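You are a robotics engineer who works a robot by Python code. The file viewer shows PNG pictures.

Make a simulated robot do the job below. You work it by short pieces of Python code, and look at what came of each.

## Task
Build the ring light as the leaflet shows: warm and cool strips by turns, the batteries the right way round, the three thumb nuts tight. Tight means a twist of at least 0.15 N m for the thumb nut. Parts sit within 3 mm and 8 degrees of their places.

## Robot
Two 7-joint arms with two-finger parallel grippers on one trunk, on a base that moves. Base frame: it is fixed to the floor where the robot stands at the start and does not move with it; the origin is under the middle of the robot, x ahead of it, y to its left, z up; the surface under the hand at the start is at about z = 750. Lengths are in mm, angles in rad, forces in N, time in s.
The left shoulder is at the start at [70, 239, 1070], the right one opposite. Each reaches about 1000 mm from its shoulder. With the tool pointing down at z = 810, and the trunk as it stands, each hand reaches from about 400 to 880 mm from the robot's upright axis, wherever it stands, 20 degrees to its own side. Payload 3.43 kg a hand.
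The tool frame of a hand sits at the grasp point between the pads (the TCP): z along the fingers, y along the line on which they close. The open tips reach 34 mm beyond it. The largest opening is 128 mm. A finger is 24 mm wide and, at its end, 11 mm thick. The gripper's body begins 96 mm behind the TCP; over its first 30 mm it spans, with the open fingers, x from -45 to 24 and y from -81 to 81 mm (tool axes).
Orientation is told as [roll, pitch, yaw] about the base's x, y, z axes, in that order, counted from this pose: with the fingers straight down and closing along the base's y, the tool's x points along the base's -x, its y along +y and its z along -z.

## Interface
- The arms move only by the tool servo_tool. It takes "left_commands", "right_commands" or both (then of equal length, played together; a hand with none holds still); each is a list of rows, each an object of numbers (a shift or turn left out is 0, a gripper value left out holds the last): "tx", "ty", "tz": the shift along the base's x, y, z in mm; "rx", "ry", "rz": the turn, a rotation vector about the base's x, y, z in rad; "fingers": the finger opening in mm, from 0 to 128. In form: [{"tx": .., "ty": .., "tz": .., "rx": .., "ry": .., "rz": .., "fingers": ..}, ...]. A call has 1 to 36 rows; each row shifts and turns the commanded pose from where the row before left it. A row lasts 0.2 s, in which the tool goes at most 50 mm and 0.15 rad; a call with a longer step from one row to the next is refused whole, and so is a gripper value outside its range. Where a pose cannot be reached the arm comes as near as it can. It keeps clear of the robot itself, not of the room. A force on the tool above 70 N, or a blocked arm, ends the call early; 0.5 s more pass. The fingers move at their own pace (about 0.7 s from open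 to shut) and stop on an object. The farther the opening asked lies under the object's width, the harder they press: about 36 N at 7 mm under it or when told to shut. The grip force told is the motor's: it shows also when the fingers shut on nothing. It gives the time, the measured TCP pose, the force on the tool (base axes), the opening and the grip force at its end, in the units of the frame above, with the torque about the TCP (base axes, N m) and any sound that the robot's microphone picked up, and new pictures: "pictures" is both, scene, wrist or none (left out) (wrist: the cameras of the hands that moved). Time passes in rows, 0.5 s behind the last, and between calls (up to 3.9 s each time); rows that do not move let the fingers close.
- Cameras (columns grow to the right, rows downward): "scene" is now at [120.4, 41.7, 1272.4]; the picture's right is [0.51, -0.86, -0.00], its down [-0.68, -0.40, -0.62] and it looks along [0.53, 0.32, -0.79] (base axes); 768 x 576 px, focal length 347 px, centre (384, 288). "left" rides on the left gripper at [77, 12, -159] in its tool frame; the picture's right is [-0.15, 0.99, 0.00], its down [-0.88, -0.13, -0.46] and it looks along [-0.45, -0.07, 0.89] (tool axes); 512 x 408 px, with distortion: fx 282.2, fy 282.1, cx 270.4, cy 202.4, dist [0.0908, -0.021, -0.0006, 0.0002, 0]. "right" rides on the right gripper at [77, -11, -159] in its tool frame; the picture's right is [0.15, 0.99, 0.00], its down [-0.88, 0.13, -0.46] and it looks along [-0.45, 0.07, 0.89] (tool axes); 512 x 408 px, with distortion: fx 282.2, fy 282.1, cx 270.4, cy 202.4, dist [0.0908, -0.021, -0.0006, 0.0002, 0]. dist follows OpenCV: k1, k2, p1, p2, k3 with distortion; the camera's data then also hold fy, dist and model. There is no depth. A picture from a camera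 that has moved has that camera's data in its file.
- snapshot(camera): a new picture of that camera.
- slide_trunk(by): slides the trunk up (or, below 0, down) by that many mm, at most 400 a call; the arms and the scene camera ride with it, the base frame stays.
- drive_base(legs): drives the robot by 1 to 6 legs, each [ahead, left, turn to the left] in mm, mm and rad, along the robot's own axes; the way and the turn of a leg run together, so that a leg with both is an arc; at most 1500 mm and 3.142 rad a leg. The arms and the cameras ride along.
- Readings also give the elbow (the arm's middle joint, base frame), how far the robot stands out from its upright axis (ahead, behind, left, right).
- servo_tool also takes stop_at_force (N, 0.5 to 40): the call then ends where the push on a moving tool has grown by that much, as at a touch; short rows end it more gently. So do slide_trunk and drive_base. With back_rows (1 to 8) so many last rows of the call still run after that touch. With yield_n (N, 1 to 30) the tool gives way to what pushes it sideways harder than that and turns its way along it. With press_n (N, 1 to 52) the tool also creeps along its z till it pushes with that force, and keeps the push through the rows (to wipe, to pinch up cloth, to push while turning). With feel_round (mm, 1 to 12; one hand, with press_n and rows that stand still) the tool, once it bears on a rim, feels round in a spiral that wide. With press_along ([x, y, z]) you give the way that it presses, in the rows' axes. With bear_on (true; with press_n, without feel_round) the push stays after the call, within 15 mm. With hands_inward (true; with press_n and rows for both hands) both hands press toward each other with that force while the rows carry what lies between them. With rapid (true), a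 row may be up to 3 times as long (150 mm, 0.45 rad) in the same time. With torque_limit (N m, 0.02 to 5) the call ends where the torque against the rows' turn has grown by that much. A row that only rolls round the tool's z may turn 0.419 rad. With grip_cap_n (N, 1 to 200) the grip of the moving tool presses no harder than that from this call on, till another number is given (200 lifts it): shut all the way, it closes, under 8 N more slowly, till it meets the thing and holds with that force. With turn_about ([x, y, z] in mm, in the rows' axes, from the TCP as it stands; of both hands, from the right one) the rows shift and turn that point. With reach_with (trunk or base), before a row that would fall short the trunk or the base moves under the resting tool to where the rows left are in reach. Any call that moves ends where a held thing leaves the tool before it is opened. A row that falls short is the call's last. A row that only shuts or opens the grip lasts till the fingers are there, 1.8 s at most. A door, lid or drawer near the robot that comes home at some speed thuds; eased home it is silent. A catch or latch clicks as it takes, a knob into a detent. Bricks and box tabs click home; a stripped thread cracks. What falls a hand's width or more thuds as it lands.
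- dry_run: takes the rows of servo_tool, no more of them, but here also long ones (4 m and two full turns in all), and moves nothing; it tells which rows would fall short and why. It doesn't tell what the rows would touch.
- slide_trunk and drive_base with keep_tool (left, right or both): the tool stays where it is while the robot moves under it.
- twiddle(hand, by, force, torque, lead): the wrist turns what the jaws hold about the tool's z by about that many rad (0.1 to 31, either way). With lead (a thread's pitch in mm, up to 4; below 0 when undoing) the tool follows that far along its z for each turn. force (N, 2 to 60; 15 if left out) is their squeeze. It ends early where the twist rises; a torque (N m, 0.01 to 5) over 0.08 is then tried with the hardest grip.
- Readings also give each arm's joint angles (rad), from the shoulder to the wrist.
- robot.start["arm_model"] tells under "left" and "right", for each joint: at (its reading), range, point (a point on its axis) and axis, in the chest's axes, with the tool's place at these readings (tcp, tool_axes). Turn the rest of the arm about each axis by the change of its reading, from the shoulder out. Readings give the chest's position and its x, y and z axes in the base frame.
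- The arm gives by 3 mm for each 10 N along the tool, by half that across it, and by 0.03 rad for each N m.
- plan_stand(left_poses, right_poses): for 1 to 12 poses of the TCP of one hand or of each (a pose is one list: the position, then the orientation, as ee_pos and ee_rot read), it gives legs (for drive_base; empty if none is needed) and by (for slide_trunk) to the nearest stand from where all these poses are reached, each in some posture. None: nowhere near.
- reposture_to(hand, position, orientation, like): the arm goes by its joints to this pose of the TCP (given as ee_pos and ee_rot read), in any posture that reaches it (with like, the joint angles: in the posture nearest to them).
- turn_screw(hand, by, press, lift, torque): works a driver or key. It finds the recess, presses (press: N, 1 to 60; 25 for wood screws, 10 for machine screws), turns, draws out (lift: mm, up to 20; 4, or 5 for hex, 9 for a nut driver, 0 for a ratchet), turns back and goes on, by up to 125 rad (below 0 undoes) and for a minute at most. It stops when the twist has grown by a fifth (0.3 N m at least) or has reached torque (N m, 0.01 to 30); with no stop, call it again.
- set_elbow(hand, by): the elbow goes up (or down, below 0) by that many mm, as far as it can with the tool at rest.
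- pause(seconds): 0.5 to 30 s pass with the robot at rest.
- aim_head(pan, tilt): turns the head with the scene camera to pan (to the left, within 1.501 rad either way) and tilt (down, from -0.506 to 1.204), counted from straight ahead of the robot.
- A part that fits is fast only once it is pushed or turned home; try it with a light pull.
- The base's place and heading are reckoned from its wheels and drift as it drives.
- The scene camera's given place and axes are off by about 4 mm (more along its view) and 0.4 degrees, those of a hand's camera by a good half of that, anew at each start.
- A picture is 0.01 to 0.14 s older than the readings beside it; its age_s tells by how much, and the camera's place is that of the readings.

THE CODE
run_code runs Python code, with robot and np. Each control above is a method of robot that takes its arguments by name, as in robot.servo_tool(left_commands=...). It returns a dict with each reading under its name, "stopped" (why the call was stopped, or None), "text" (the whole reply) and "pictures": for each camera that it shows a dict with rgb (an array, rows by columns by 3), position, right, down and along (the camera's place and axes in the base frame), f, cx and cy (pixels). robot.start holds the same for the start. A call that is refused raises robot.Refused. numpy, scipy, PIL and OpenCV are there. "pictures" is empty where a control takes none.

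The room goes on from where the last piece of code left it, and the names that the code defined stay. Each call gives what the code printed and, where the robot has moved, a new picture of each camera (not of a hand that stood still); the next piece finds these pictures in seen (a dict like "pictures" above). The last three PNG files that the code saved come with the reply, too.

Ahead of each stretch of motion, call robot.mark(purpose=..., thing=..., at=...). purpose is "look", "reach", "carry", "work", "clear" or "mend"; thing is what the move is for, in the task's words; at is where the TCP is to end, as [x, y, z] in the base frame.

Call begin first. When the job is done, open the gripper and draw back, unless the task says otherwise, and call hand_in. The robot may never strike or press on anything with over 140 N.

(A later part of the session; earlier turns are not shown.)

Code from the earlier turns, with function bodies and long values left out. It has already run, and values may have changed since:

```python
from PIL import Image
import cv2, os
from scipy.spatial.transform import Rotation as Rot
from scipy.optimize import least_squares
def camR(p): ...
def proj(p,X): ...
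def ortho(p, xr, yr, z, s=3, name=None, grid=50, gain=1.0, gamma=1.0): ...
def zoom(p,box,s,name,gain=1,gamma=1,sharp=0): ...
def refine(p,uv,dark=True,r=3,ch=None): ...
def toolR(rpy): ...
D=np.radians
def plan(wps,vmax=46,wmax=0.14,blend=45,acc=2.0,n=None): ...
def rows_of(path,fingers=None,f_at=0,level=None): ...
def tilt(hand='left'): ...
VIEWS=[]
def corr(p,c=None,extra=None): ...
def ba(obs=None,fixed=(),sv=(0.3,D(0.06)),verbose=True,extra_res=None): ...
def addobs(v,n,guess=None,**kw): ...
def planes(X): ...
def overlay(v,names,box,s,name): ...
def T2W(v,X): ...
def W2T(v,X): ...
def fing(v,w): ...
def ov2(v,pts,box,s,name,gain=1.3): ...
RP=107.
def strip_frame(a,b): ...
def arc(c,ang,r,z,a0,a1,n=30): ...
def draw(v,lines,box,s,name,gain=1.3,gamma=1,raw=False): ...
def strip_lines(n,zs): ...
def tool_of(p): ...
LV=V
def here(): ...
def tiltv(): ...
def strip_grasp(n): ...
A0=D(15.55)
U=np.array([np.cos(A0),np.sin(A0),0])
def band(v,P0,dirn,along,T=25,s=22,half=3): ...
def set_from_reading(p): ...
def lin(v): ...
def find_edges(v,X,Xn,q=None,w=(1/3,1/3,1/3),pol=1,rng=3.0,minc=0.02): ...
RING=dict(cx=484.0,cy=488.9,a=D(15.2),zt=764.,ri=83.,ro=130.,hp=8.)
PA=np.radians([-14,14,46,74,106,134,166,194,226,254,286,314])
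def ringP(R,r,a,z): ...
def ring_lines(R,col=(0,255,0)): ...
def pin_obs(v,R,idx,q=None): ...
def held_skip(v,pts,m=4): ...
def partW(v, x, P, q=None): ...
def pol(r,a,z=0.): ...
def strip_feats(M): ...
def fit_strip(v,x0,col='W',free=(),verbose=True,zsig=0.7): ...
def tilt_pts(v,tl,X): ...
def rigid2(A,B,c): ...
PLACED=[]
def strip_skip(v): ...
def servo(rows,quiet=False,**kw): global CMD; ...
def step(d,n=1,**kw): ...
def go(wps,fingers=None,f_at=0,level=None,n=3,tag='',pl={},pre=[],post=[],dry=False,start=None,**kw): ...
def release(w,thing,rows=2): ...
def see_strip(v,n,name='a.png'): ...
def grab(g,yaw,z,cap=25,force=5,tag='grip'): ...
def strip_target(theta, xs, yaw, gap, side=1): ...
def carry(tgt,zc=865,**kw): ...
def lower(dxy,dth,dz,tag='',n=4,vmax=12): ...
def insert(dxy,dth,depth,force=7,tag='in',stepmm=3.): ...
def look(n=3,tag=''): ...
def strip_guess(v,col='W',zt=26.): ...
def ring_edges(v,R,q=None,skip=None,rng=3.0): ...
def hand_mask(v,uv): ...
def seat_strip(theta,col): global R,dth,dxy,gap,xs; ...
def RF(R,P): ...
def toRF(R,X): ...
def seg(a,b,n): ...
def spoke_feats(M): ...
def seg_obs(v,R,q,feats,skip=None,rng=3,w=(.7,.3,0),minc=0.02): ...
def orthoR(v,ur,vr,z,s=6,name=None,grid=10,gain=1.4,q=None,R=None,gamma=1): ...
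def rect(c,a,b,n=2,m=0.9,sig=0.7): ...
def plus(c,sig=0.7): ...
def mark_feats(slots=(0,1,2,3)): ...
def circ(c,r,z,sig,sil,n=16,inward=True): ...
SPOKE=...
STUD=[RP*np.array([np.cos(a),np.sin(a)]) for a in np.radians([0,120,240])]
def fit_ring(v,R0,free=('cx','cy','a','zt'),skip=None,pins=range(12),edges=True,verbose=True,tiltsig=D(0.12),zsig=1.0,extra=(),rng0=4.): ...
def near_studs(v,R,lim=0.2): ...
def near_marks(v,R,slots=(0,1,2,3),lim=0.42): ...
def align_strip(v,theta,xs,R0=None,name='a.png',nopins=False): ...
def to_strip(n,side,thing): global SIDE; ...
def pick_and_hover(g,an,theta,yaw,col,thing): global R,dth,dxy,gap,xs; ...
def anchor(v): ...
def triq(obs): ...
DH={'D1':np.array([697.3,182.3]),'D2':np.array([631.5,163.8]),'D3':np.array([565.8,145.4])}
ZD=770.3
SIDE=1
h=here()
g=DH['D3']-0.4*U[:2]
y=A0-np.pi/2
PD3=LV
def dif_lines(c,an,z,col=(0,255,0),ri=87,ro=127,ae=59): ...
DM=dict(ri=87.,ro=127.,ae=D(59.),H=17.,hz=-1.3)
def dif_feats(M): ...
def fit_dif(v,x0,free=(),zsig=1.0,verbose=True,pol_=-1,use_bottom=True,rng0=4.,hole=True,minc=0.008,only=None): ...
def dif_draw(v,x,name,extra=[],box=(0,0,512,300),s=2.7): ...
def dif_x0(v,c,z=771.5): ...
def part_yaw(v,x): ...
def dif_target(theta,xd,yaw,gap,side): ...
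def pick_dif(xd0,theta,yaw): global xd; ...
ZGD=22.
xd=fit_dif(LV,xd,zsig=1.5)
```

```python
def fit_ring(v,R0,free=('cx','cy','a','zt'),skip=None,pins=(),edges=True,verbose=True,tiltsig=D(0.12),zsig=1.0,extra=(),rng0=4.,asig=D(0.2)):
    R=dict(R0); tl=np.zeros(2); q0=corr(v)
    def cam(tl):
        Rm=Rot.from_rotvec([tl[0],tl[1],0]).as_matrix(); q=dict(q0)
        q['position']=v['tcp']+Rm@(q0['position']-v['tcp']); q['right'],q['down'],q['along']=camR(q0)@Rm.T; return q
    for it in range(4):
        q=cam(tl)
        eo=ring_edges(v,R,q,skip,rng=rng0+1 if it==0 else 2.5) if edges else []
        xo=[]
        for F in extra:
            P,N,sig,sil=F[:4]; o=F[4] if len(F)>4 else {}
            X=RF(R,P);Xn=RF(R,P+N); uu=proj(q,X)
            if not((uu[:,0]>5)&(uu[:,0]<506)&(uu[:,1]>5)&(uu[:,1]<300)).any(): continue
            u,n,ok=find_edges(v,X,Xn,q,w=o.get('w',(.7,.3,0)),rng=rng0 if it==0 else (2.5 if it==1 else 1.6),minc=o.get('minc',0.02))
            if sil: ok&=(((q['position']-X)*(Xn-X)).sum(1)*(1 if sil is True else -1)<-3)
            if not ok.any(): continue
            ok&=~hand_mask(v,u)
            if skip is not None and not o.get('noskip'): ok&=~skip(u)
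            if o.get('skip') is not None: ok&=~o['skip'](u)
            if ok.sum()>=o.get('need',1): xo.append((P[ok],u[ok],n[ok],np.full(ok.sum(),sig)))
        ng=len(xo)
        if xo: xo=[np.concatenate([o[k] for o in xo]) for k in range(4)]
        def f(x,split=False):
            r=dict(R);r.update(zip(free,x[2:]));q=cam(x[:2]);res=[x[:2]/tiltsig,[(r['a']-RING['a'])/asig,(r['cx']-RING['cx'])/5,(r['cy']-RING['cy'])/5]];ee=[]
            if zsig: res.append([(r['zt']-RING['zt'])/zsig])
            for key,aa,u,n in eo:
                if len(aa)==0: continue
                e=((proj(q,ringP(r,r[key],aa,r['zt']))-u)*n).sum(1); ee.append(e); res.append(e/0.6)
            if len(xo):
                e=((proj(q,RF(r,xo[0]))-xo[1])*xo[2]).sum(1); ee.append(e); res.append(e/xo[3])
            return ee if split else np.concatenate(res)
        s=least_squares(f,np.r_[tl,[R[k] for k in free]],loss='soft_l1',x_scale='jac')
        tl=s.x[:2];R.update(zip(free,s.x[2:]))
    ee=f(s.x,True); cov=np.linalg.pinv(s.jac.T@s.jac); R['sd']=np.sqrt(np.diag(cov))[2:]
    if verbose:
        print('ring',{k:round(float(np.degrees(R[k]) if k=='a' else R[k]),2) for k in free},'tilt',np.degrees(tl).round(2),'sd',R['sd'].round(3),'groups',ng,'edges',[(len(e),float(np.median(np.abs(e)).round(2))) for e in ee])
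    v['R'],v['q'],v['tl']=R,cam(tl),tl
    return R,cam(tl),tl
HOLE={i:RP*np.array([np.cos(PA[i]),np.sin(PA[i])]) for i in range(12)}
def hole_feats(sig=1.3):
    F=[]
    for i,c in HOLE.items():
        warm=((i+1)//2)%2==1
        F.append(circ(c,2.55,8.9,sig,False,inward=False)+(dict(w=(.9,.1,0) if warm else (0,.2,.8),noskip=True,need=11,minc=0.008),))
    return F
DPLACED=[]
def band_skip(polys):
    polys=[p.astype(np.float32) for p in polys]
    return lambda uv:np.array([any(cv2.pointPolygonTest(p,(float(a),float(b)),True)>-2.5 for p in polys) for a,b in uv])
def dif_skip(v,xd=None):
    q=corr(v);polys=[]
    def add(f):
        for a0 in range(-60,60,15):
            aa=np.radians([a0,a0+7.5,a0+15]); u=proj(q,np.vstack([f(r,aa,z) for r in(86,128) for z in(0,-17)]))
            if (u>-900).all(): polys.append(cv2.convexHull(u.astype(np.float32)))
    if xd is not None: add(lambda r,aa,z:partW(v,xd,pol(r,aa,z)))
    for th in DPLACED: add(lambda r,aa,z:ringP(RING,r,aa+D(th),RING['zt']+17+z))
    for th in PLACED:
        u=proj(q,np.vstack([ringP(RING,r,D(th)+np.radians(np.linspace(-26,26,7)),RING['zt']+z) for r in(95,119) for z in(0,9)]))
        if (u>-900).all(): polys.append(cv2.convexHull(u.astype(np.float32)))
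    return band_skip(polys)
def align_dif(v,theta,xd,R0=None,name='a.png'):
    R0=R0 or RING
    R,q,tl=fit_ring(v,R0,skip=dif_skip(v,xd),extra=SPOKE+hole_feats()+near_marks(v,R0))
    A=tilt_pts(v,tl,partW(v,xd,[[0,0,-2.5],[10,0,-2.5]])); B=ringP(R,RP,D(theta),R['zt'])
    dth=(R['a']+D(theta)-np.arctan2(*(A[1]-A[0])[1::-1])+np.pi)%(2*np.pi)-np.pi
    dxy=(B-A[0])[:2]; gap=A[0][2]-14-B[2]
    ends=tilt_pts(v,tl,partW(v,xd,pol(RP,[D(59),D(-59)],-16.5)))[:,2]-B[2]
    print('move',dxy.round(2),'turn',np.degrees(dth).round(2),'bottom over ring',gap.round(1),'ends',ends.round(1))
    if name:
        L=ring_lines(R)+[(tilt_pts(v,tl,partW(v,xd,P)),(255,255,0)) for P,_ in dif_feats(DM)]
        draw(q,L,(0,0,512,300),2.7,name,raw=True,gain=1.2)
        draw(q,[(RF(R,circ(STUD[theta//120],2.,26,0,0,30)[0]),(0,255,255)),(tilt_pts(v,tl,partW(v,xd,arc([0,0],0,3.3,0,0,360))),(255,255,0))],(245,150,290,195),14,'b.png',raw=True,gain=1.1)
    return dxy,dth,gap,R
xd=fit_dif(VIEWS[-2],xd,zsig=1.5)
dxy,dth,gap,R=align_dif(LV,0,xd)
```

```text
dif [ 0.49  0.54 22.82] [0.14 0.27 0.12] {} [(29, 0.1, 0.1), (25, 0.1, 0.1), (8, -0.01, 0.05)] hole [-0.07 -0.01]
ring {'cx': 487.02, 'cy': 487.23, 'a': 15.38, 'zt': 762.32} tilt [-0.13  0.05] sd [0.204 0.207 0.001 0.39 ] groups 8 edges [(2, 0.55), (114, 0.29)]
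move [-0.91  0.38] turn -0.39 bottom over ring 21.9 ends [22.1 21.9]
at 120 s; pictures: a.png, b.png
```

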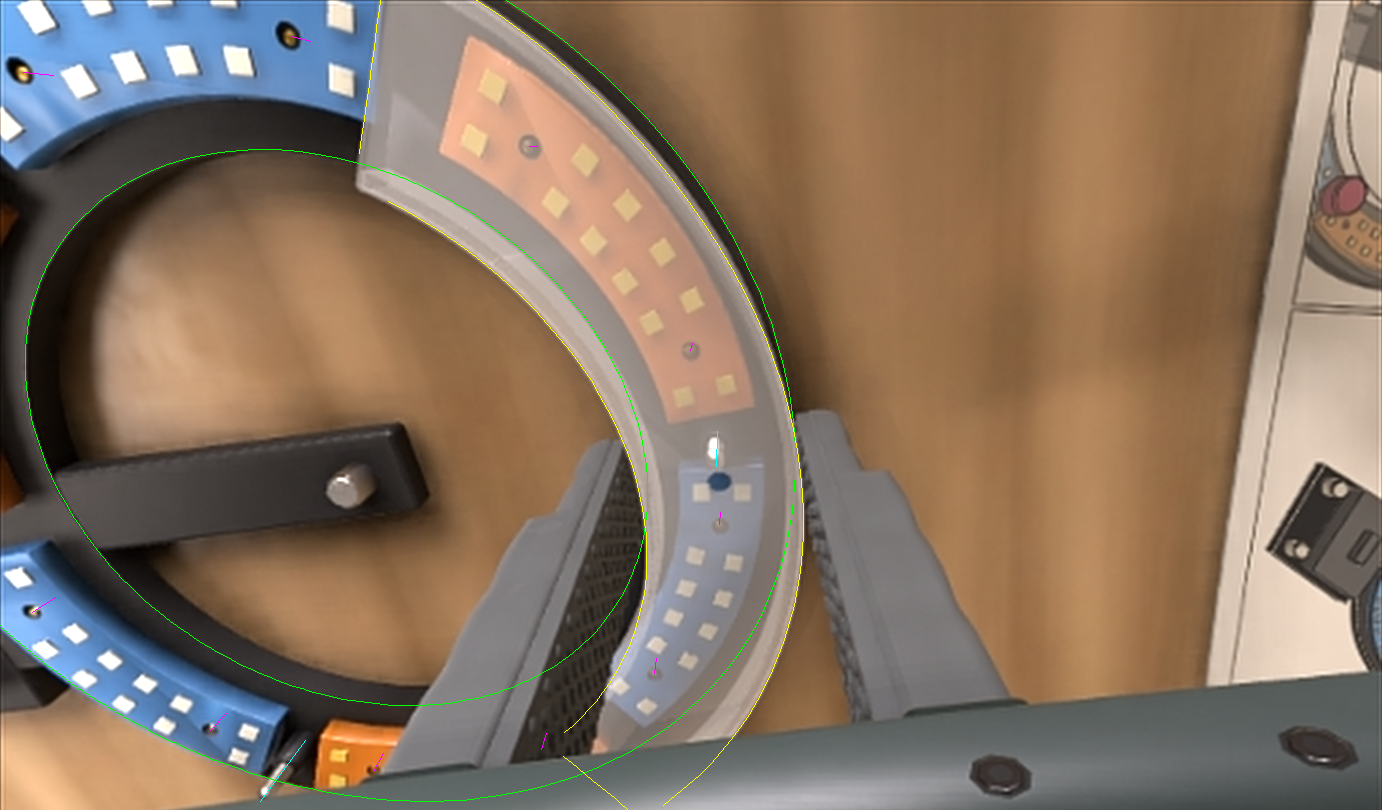

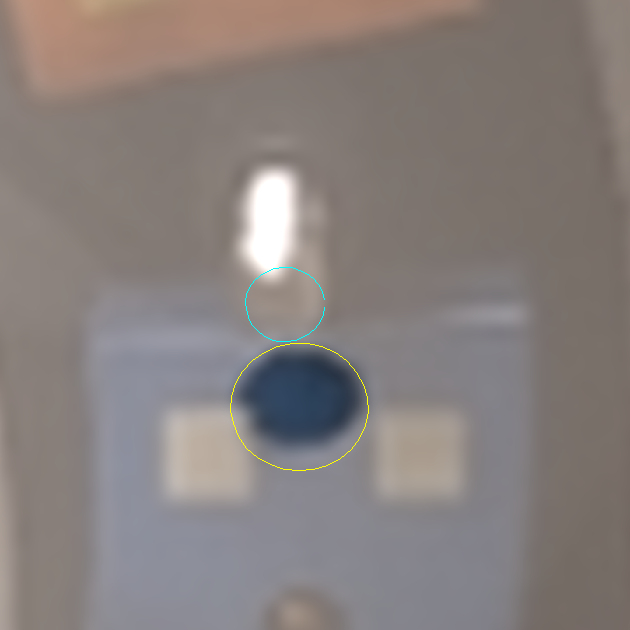

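```python
def seat_dif(theta):
    global dxy,dth,gap,R
    lower(dxy,dth,-(gap-15.),'dlow%d'%theta,n=5)
    dxy,dth,gap,R=align_dif(LV,theta,xd,R0=R,name='c.png'); Image.open('b.png').save('d.png')
    if np.linalg.norm(dxy)>2.2 or R['sd'][:2].max()>0.6 or gap<12.3: print('check first'); return
    insert(dxy,dth,gap+8,force=6,tag='din%d'%theta)
    dxy,dth,gap,R=align_dif(LV,theta,xd,R0=R)
seat_dif(0)
```

```text
t 121.0 stop None | pos [590.  516.1 815.9] rot [ -0.06  -0.23 -74.94] F [0.4, 1.0, -0.6] M [0.0, -0.02, 0.01] w 41.9 g 19.4 q [ 1.1   1.11 -1.32  1.5   1.38 -1.37 -0.93]
    left joints allow a turn about the tool's z of: [2.094, -4.014]
  err [ 0.21  1.02 -0.74] -0.18 rows 3 tilt [-0.24 -0.  ]
ring {'cx': 486.7, 'cy': 488.33, 'a': 15.3, 'zt': 762.8} tilt [-0.07  0.02] sd [0.197 0.17  0.002 0.379] groups 7 edges [(4, 0.46), (99, 0.21)]
move [-0.47 -0.02] turn 0.11 bottom over ring 13.8 ends [13.9 14. ]
t 123.4 stop stopped in row 9 (left hand): the force on the tool changed by as much as was asked; the commanded pose now lies on the row's line, as far along as the tool got | pos [590.4 515.9 801.4] rot [ -0.06  -0.11 -75.  ] F [0.0, 0.3, -0.4] M [0.05, 0.01, -0.05] w 41.9 g 19.4 q [ 1.07  1.1  -1.32  1.48  1.36 -1.35 -0.93]
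    left joints allow a turn about the tool's z of: [2.094, -4.014] | stopped in row 9 (left hand): the force on the tool changed by as much as was asked; the commanded pose now lies on the row's line, as far along as the tool got
ring {'cx': 487.76, 'cy': 488.38, 'a': 15.35, 'zt': 763.45} tilt [-0.02 -0.04] sd [0.187 0.142 0.002 0.376] groups 6 edges [(5, 0.26), (82, 0.29)]
move [0.15 0.25] turn 0.21 bottom over ring -1.4 ends [-1.  -1.4]
at 123 s; pictures: scene, left, d.png, a.png, b.png
```

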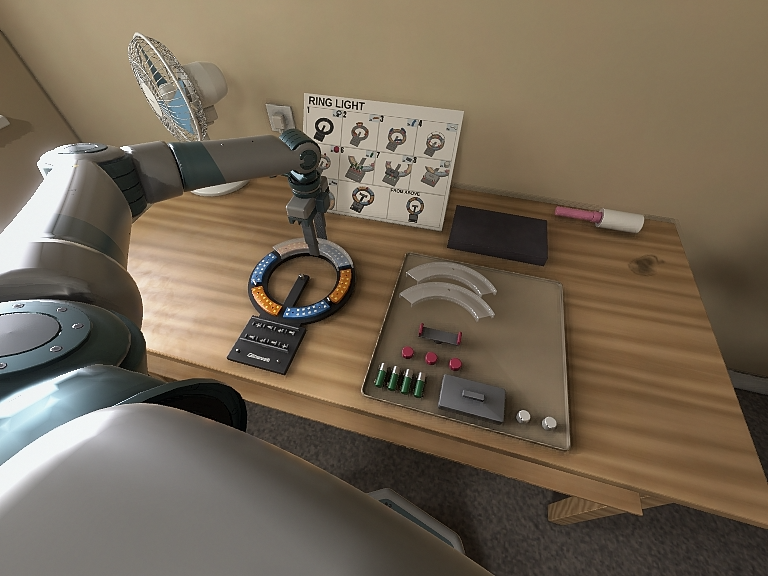

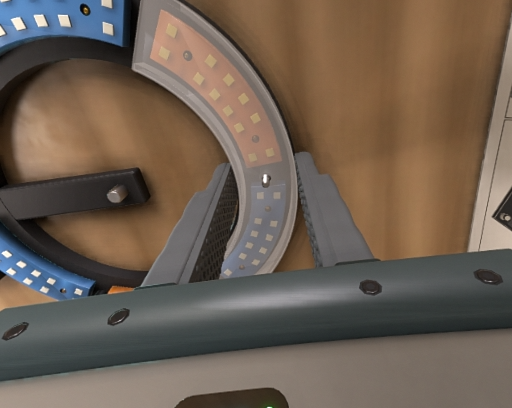

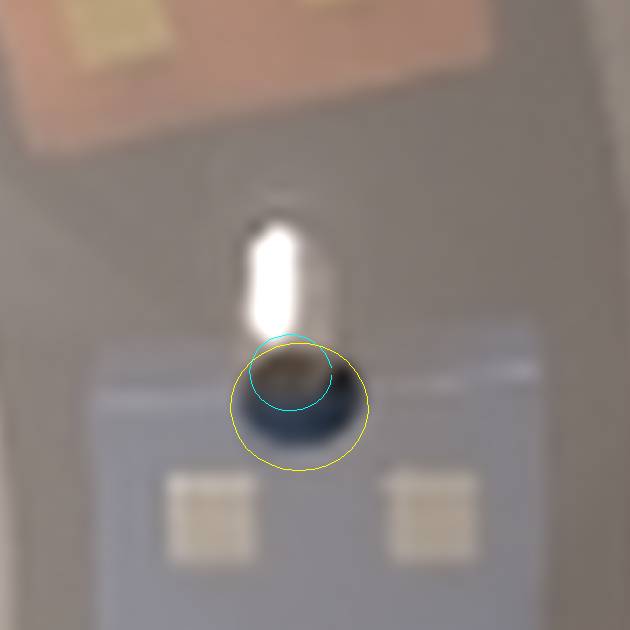

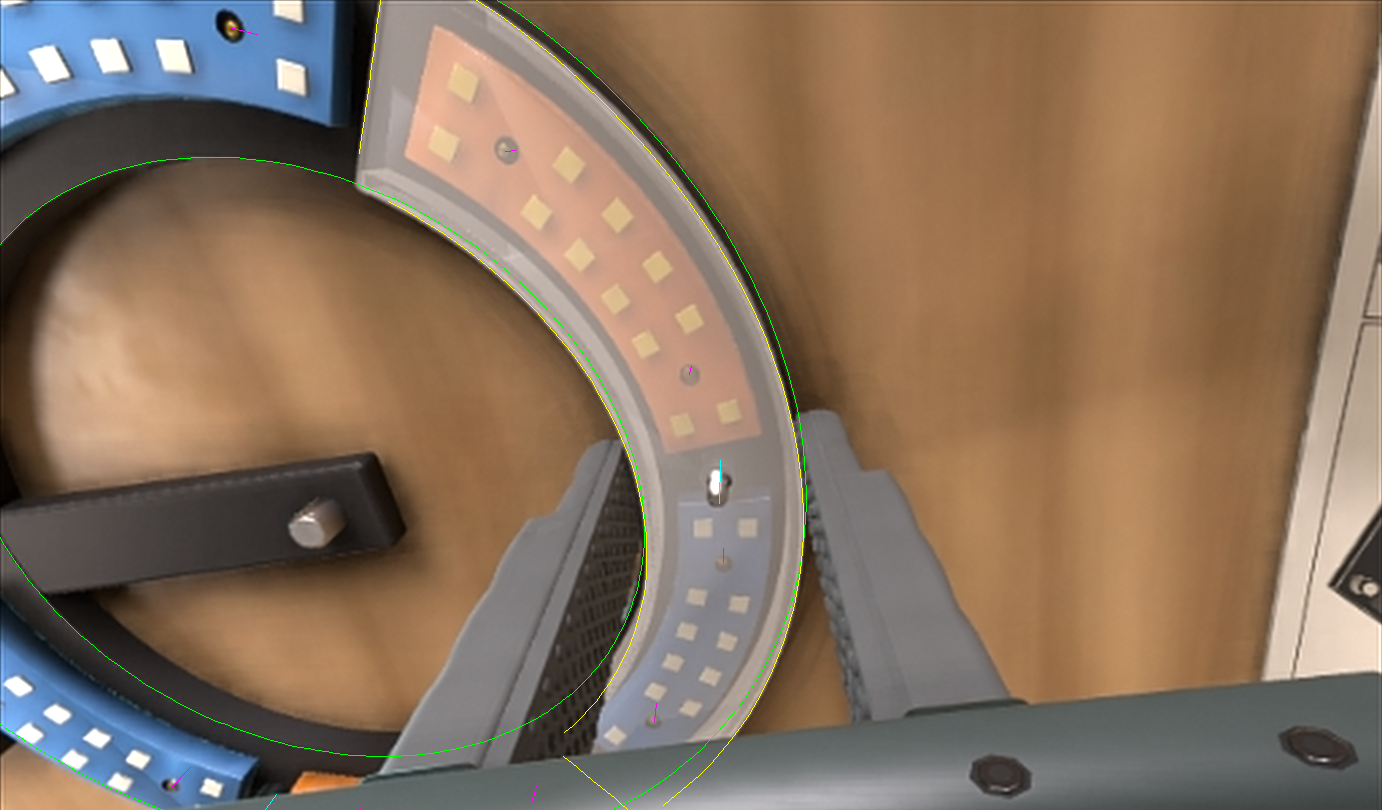

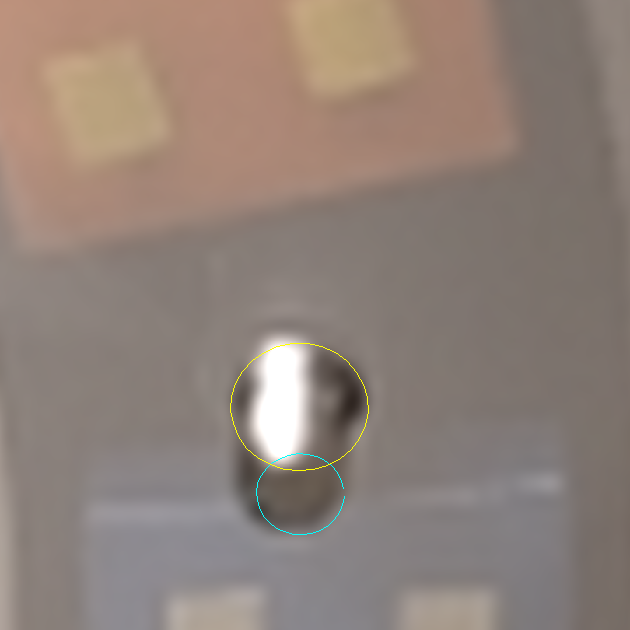

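```python
DPLACED.append(0)
def to_dif(n,side,zp=818):
    global SIDE,xd
    SIDE=side; h=here(); g=DH[n]-0.4*U[:2]; y=A0-side*np.pi/2
    robot.mark(purpose='reach',thing='diffuser',at=[g[0],g[1],793])
    go([[h[0],h[1],865,h[3]],[*g,865,y],[*g,zp,y]],tag='pre'+n,pl=dict(acc=2.5),post=[dict(tz=0)],n=5)
    xd=fit_dif(LV,dif_x0(LV,DH[n],770.3),zsig=2); dif_draw(LV,xd,'c.png'); print(partW(LV,xd,[0,0,0]))
    return np.linalg.norm(xd[:2])<4.5 and abs(xd[3])<D(1.5)
release(54,'diffuser')
if to_dif('D2',1):
    pick_dif(xd,120,45)
    x_=fit_dif(LV,xd,zsig=1.5)
    dxy,dth,gap,R=align_dif(LV,120,xd)
```

```text
t 127.6 stop None | pos [628.8 162.9 817. ] rot [  0.06  -0.06 -74.43] F [-0.3, 0.5, -0.1] M [0.0, 0.02, 0.01] w 54.1 g 0.0 q [ 1.16  0.55 -1.38  1.6   1.22 -1.55 -0.28]
    left joints allow a turn about the tool's z of: [2.793, -3.491]
  err [-2.31 -0.79 -1.  ] 0.02 rows 13 tilt [-0.04 -0.07]
dif [-1.59  2.46 47.52] [-0.36  0.64 -0.15] {} [(41, 0.07, 0.09), (43, 0.0, 0.11), (10, -0.02, 0.08), (7, 0.08, 0.08)] hole [-0.12 -0.04]
[631.65662535 161.99400491 769.48807779]
t 129.3 stop None | pos [632.4 162.5 791.5] rot [  0.    -0.06 -74.43] F [-0.3, 0.9, -0.1] M [-0.01, 0.0, 0.01] w 54.1 g 0.1 q [ 1.13  0.53 -1.39  1.56  1.19 -1.51 -0.3 ]
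    left joints allow a turn about the tool's z of: [2.793, -3.665]
t 130.0 stop None | pos [632.2 162.1 791.6] rot [  0.     0.   -74.43] F [0.1, 0.3, -0.3] M [-0.04, 0.0, 0.0] w 42.2 g 19.9 q [ 1.13  0.53 -1.39  1.55  1.19 -1.51 -0.3 ]
    left joints allow a turn about the tool's z of: [2.793, -3.665]
dif [ 0.86  0.63 20.78] [-0.42  0.34  0.18] {} [(27, 0.1, 0.1), (24, 0.0, 0.1), (8, -0.08, 0.12)] hole [ 0.   -0.02]
[411.12212573 563.36820141 823.47734749   0.8002925 ]
t 135.3 stop None | pos [412.3 562.8 822.9] rot [ 0.17 -0.29 45.55] F [0.3, -0.2, 0.2] M [0.01, -0.03, -0.01] w 42.2 g 20.0 q [ 0.77  1.52 -1.18  1.94  1.37 -1.2   1.24]
    left joints allow a turn about the tool's z of: [4.189, -1.745]
  err [ 1.18 -0.57 -0.58] -0.3 rows 21 tilt [ 0.32 -0.08]
dif [ 0.61  0.59 21.11] [-0.34  0.3   0.09] {} [(25, -0.01, 0.11), (26, 0.0, 0.1), (7, 0.09, 0.11)] hole [-0.97  0.03]
ring {'cx': 486.14, 'cy': 487.99, 'a': 15.49, 'zt': 760.12} tilt [-0.08  0.1 ] sd [0.192 0.21  0.001 0.401] groups 9 edges [(2, 0.56), (133, 0.42)]
move [-1.4   0.29] turn 0.36 bottom over ring 25.5 ends [25.8 25.2]
at 135 s; pictures: scene, left, c.png, a.png, b.png
```

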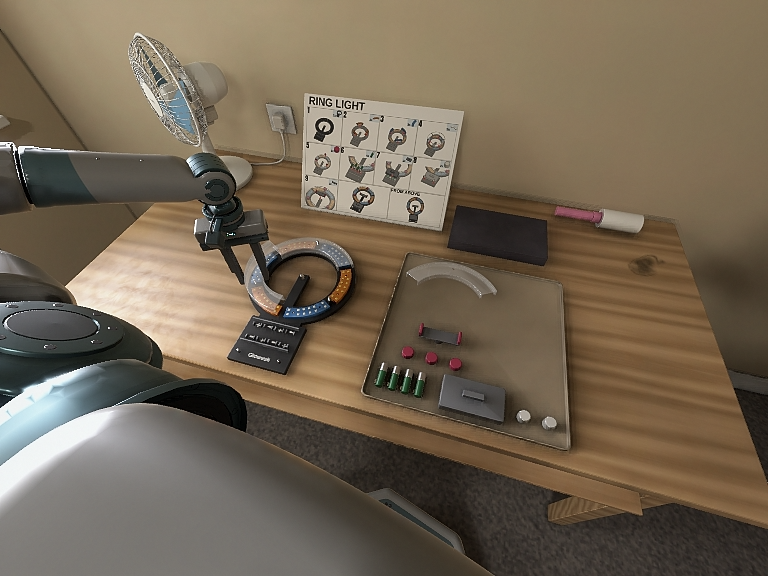

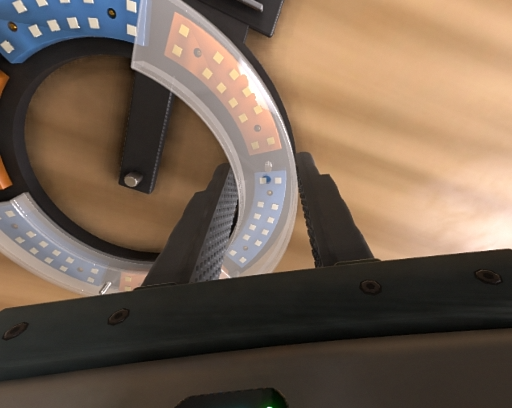

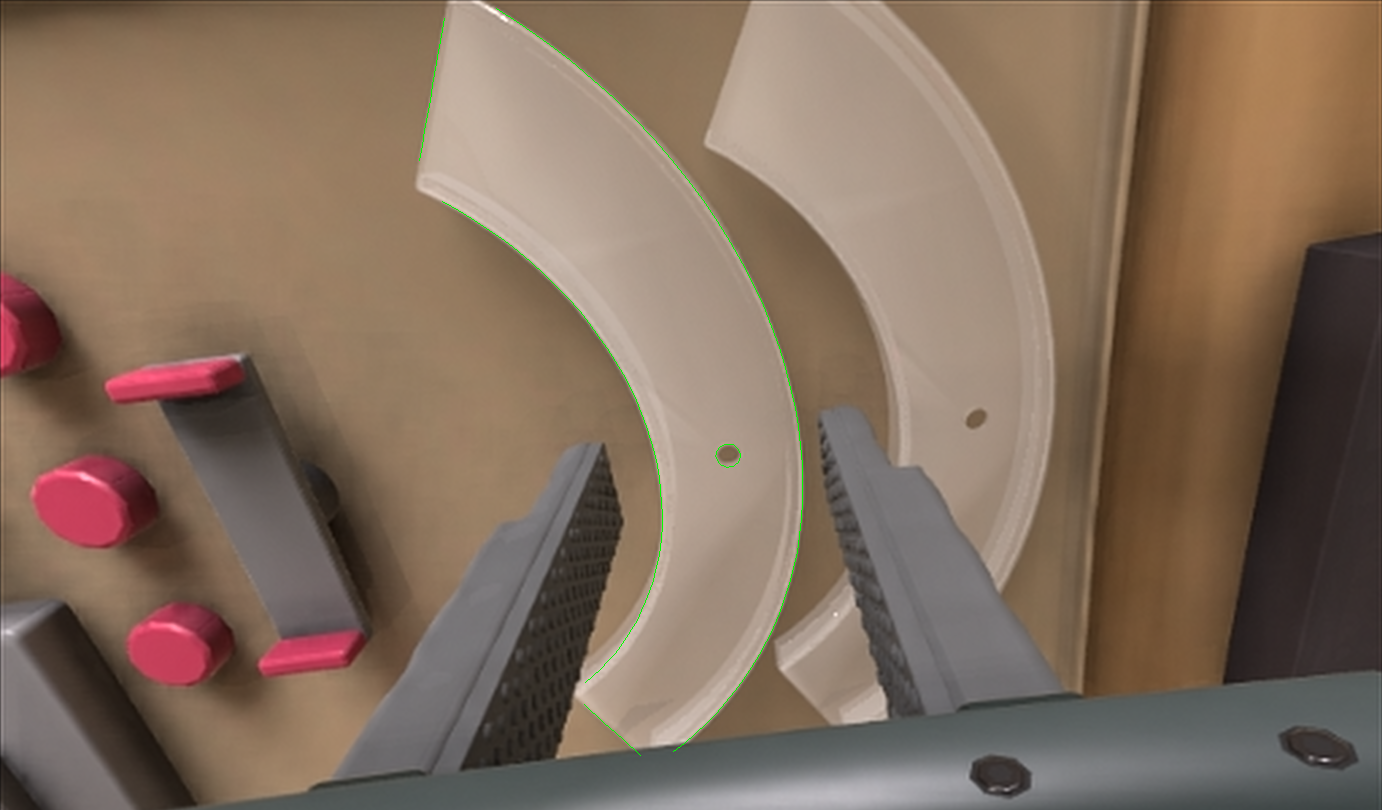

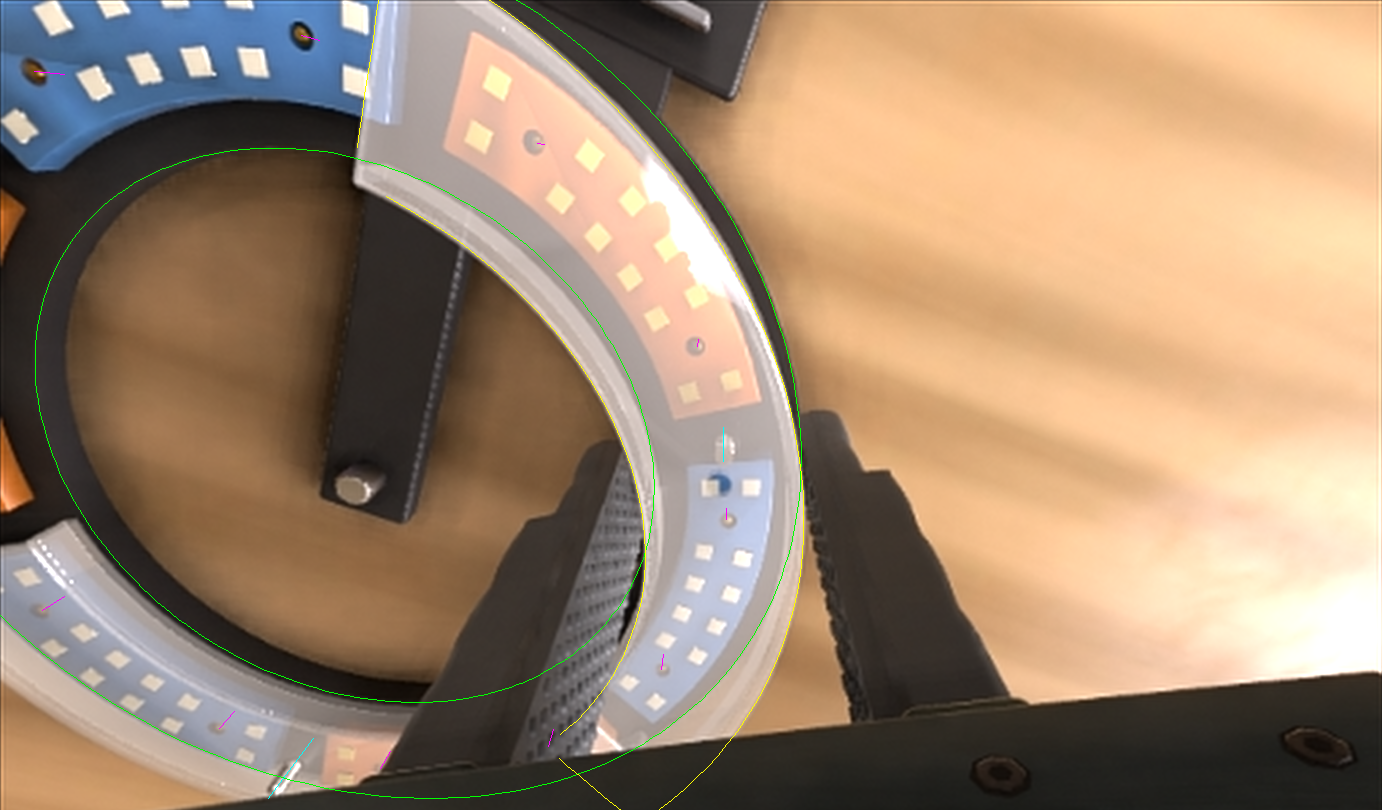

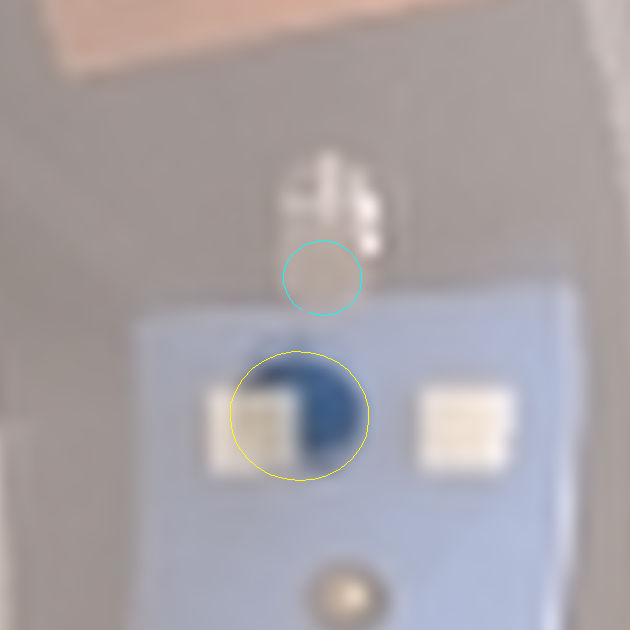

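```python
seat_dif(120)
```

```text
t 136.2 stop None | pos [410.5 564.7 813.1] rot [ 0.11 -0.34 45.95] F [0.3, -0.3, -0.7] M [0.0, -0.01, 0.03] w 42.2 g 20.2 q [ 0.75  1.52 -1.19  1.93  1.36 -1.18  1.25]
    left joints allow a turn about the tool's z of: [4.189, -1.745]
  err [-0.4   1.61  0.7 ] 0.04 rows 4 tilt [ 0.33 -0.16]
ring {'cx': 486.13, 'cy': 488.73, 'a': 15.42, 'zt': 761.23} tilt [-0.06  0.09] sd [0.205 0.2   0.002 0.428] groups 7 edges [(98, 0.4)]
move [ 0.45 -0.77] turn -0.11 bottom over ring 14.6 ends [14.8 14.5]
t 138.4 stop stopped in row 9 (left hand): the force on the tool changed by as much as was asked; the commanded pose now lies on the row's line, as far along as the tool got | pos [411.6 563.2 798.1] rot [ 0.   -0.29 45.84] F [-0.8, 0.1, 0.4] M [0.06, -0.05, 0.0] w 42.0 g 19.1 q [ 0.73  1.5  -1.2   1.91  1.34 -1.15  1.25]
    left joints allow a turn about the tool's z of: [4.189, -1.745] | stopped in row 9 (left hand): the force on the tool changed by as much as was asked; the commanded pose now lies on the row's line, as far along as the tool got
ring {'cx': 486.25, 'cy': 488.7, 'a': 15.63, 'zt': 761.87} tilt [-0.   -0.05] sd [0.238 0.228 0.002 0.46 ] groups 5 edges [(1, 0.2), (68, 0.27)]
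move [-0.88  0.44] turn 0.22 bottom over ring -1.1 ends [-0.8 -0.9]
at 138 s; pictures: scene, left, d.png, a.png, b.png
```

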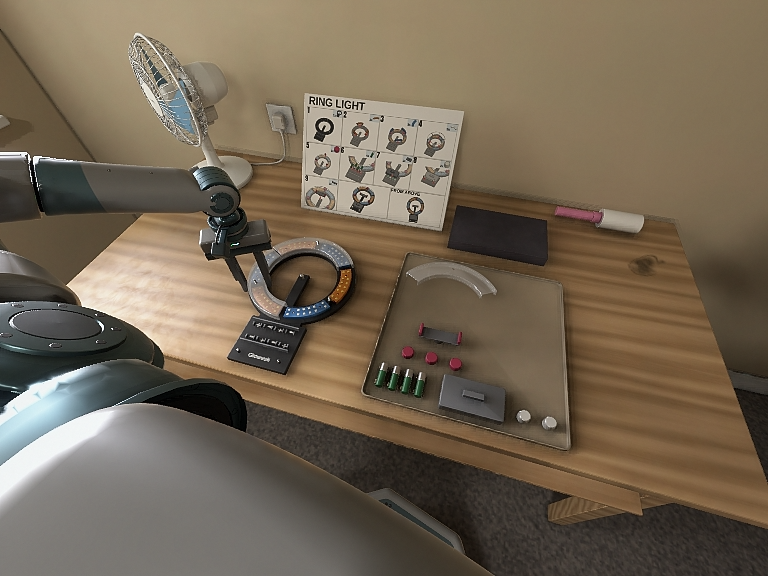

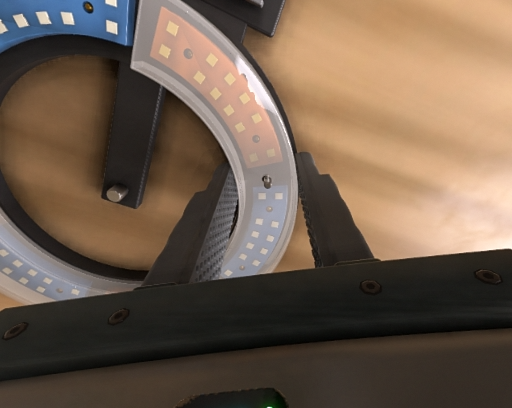

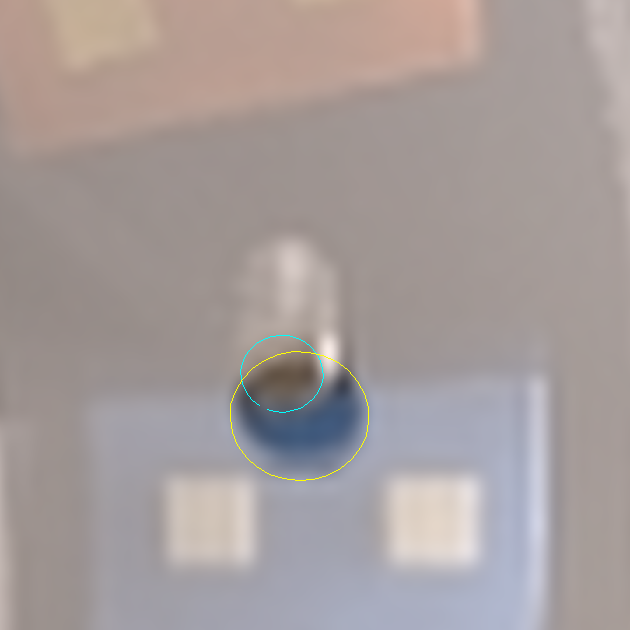

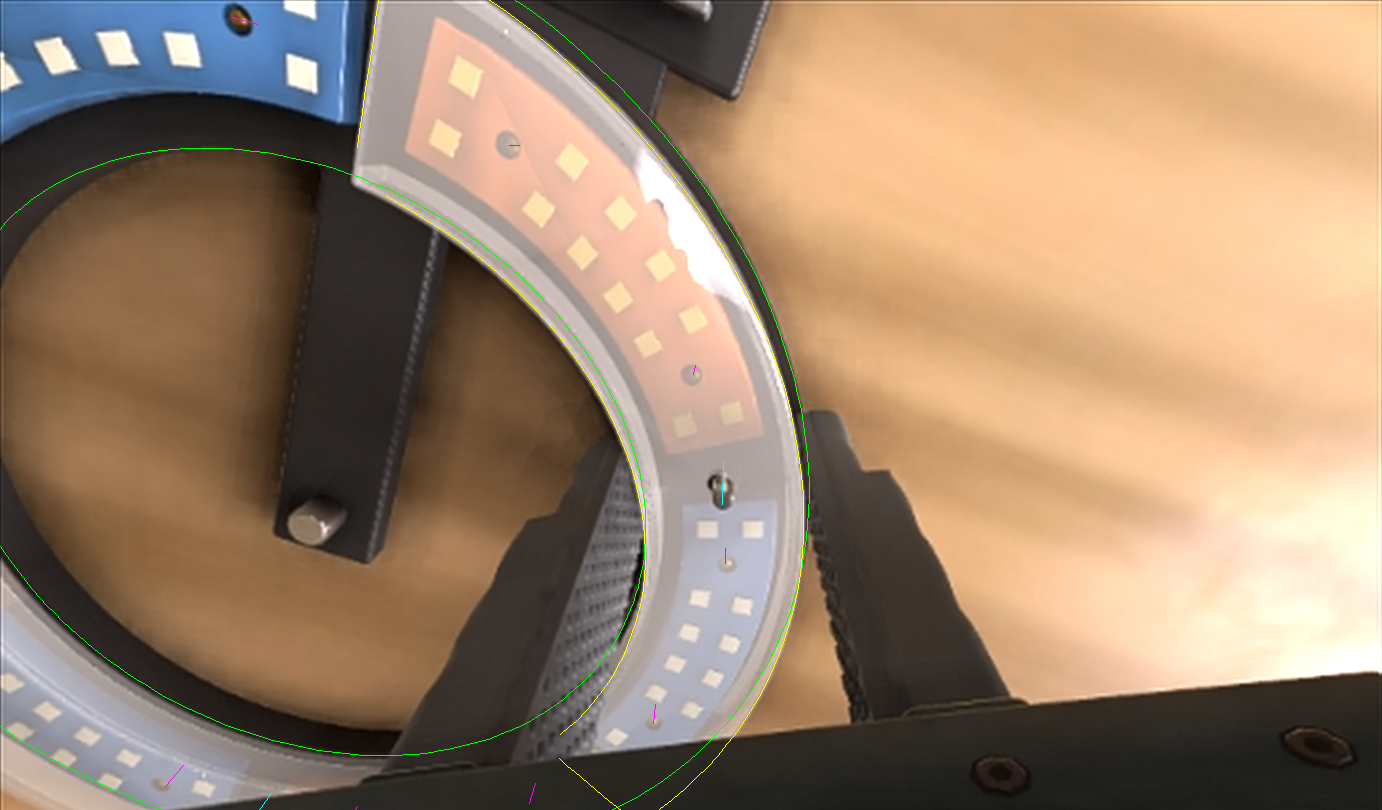

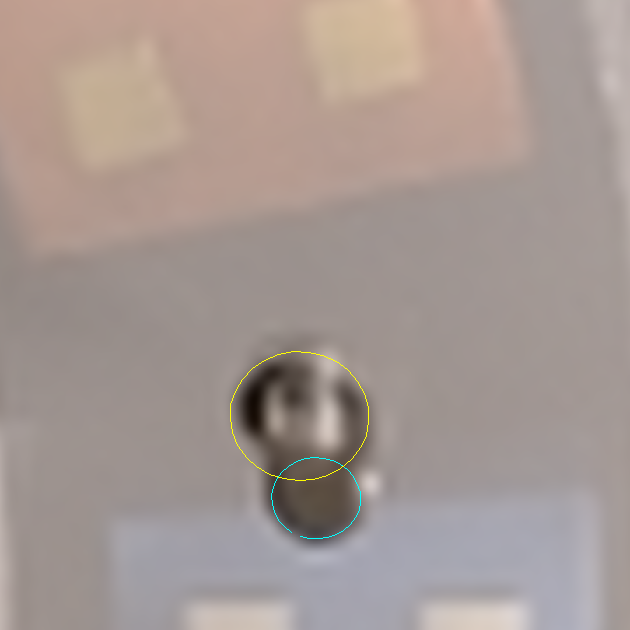

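```python
DPLACED.append(120)
release(54,'diffuser')
DH['D1']=DH['D1']+[0.2,-1.6]
print(to_dif('D1',-1))
ortho(corr(LV),(620,780),(90,270),761.3,6,'a.png',grid=20,gain=1.2)
```

```text
t 143.2 stop None | pos [695.7 182.3 818.4] rot [ -0.17  -0.17 105.65] F [-0.7, 0.4, 0.1] M [0.0, 0.02, -0.01] w 53.8 g 0.0 q [ 1.08  0.44 -1.14  1.33  1.09 -1.66  2.62]
    left joints allow a turn about the tool's z of: [5.585, -0.698]
  err [-1.41  1.71  0.4 ] 0.1 rows 16 tilt [ 0.21 -0.12]
dif [ 1.29 -1.66 50.39] [-0.13 -1.28  0.1 ] {} [(41, 0.1, 0.19), (32, -0.03, 0.33), (4, 0.02, 0.1)] hole [ 0.04 -0.  ]
[697.75149971 181.68742415 768.01451068]
True
at 143 s; pictures: scene, left, c.png, a.png
```

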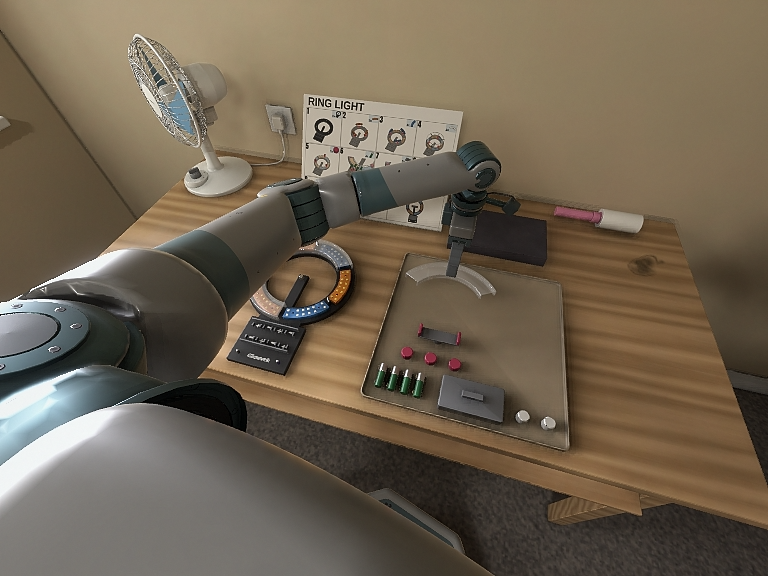

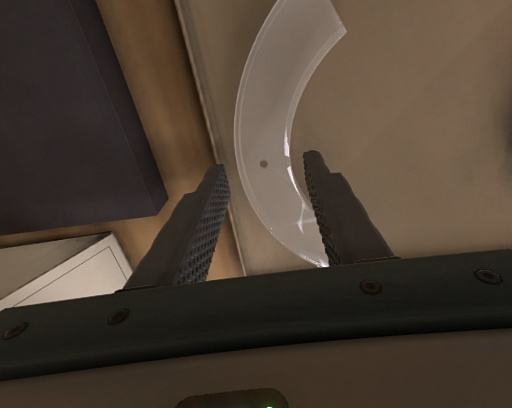

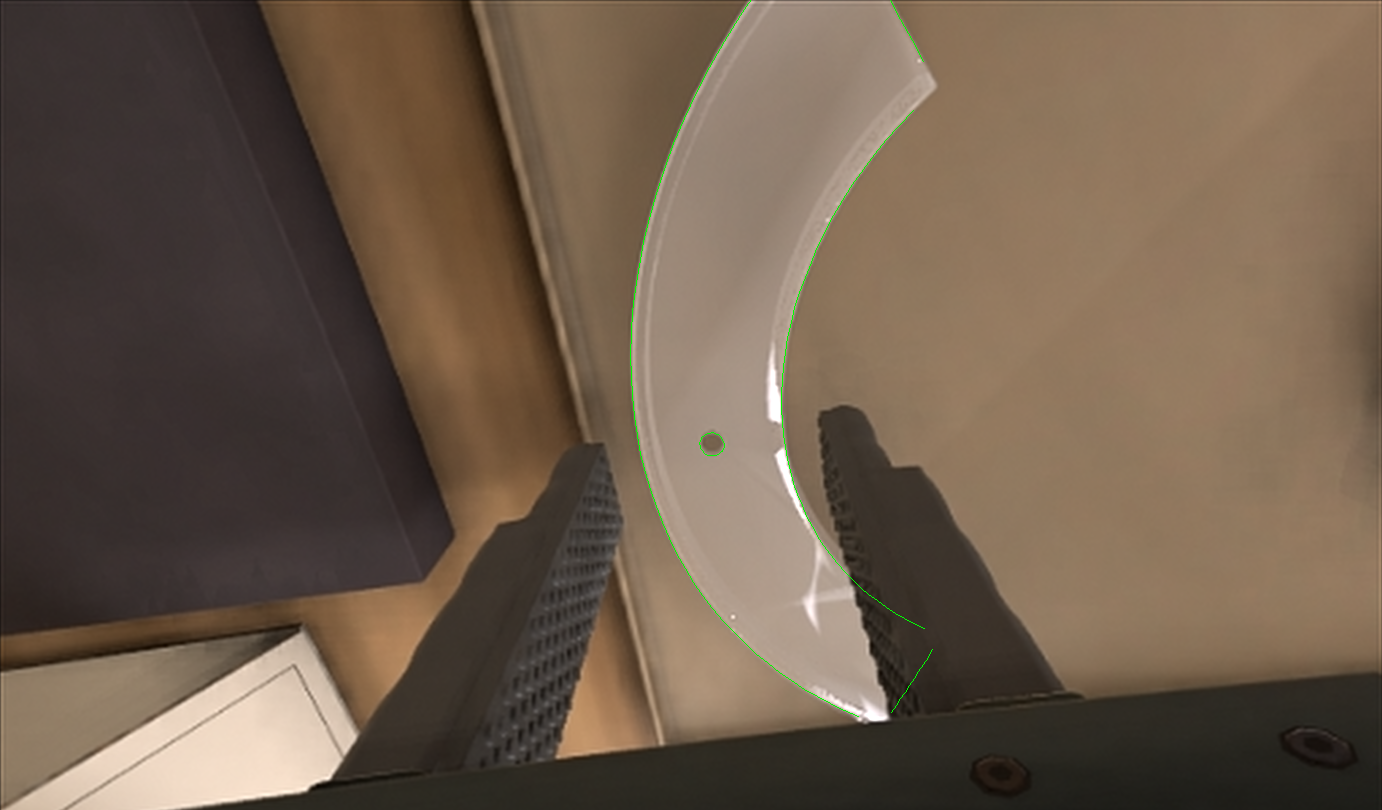

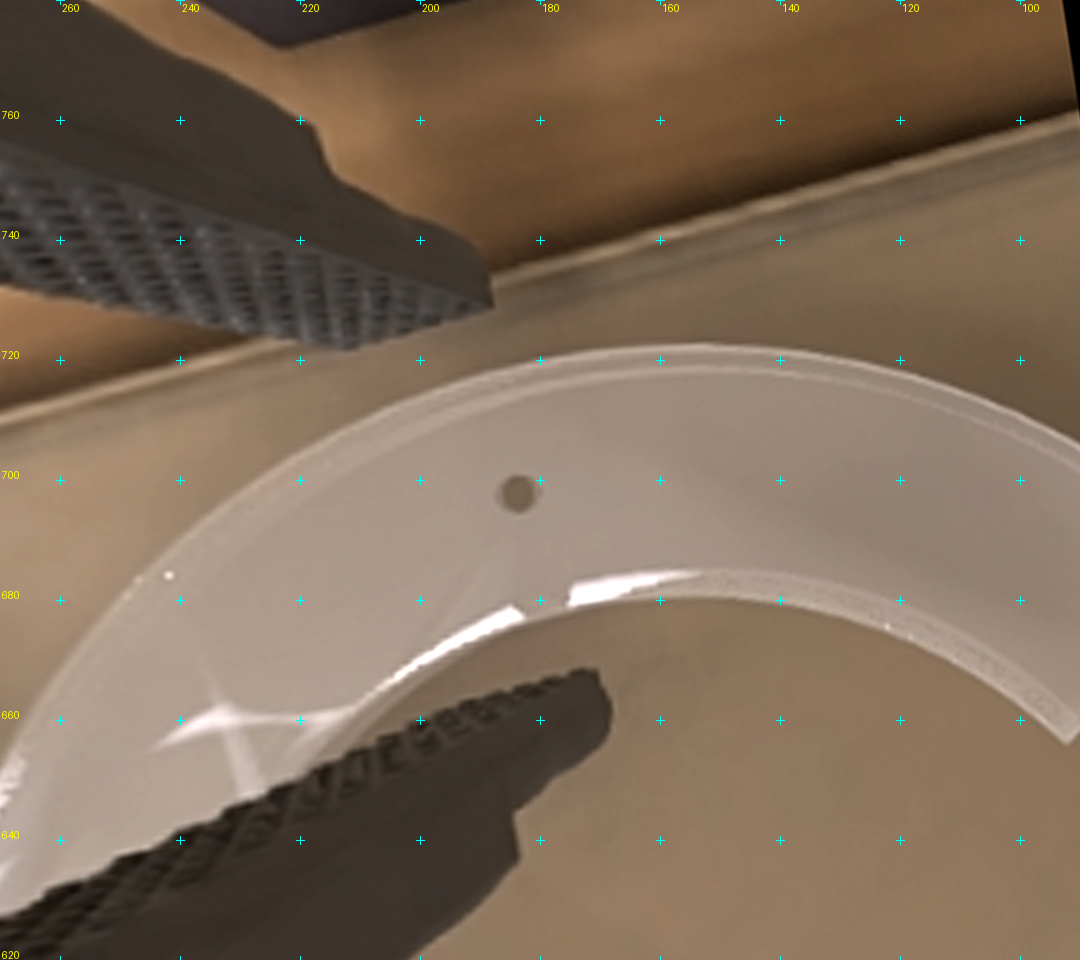

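```python
def grab(g,yaw,z,cap=25,force=5,tag='grip',w=None,close=0):
    h=here(); dz=z-h[2]; dy=(yaw-h[3]+np.pi)%(2*np.pi)-np.pi
    n=max(2,int(np.ceil(abs(dz)/5)))
    rows=[dict(tz=dz/n) for i in range(n)]
    for r in rows[:2]: r.update(tx=(g[0]-h[0])/2,ty=(g[1]-h[1])/2,rz=dy/2)
    if w is not None: rows[0]['fingers']=w
    r=servo(rows,stop_at_force=force)
    if r['stopped']: look(3,'stopped'); return False
    servo([dict(fingers=close)],grip_cap_n=cap); look(3,tag); return True
c=partW(LV,xd,[0,0,0]); an=part_yaw(LV,xd); g=c[:2]-0.6*U[:2]
if grab(g,an+np.pi/2,795.3,cap=22,w=47):
    xd=fit_dif(LV,[0,-0.3,26,0,0,0],zsig=1.0); dif_draw(LV,xd,'c.png'); GD1=LV
    t=dif_target(240,xd,D(-15),24,SIDE); print(t)
    robot.mark(purpose='carry',thing='diffuser',at=[t[0],t[1],t[2]-24])
    carry(t,zc=875,tag='dhov240',n=5,pl=dict(acc=2.5),post=[dict(tz=0)])
    x_=fit_dif(LV,xd,zsig=1.5)
    dxy,dth,gap,R=align_dif(LV,240,xd)
```

```text
t 144.8 stop None | pos [697.3 179.9 794.8] rot [  0.17  -0.46 105.6 ] F [-0.6, 0.6, 0.2] M [0.0, -0.02, -0.01] w 47.2 g 0.1 q [ 1.06  0.42 -1.14  1.28  1.07 -1.62  2.59]
    left joints allow a turn about the tool's z of: [5.585, -1.222]
t 145.6 stop None | pos [697.8 180.1 795.3] rot [  0.11  -0.34 105.6 ] F [-0.1, 0.2, 0.9] M [0.07, 0.07, 0.07] w 42.2 g 20.6 q [ 1.06  0.42 -1.14  1.28  1.07 -1.62  2.59]
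    left joints allow a turn about the tool's z of: [5.585, -1.222]
dif [-1.02 -0.77 26.72] [ 0.18 -0.92  0.1 ] {} [(28, 0.1, 0.1), (18, -0.2, 0.21), (3, -0.02, 0.02)] hole [ 0.23 -0.01]
[458.59563018 385.54459785 829.41633786  -0.25748666]
t 150.7 stop None | pos [459.6 386.5 828.8] rot [  0.    -0.11 -14.5 ] F [0.6, 0.1, -0.3] M [0.03, -0.01, 0.0] w 42.2 g 20.2 q [ 0.94  1.2  -1.26  2.11  1.23 -1.44  0.65]
    left joints allow a turn about the tool's z of: [3.665, -2.443]
  err [ 1.    0.96 -0.62] 0.26 rows 21 tilt [-0.03 -0.11]
dif [-0.88 -0.68 26.41] [ 0.12 -0.63  0.09] {} [(28, 0.09, 0.1), (18, -0.1, 0.1), (3, -0.21, 0.29)] hole [ 0.24 -0.02]
ring {'cx': 486.79, 'cy': 487.56, 'a': 15.32, 'zt': 761.89} tilt [0.01 0.02] sd [0.227 0.204 0.001 0.454] groups 7 edges [(93, 0.25)]
move [-0.73 -1.45] turn -0.37 bottom over ring 23.7 ends [22.5 25.1]
at 151 s; pictures: scene, left, c.png, a.png, b.png
```

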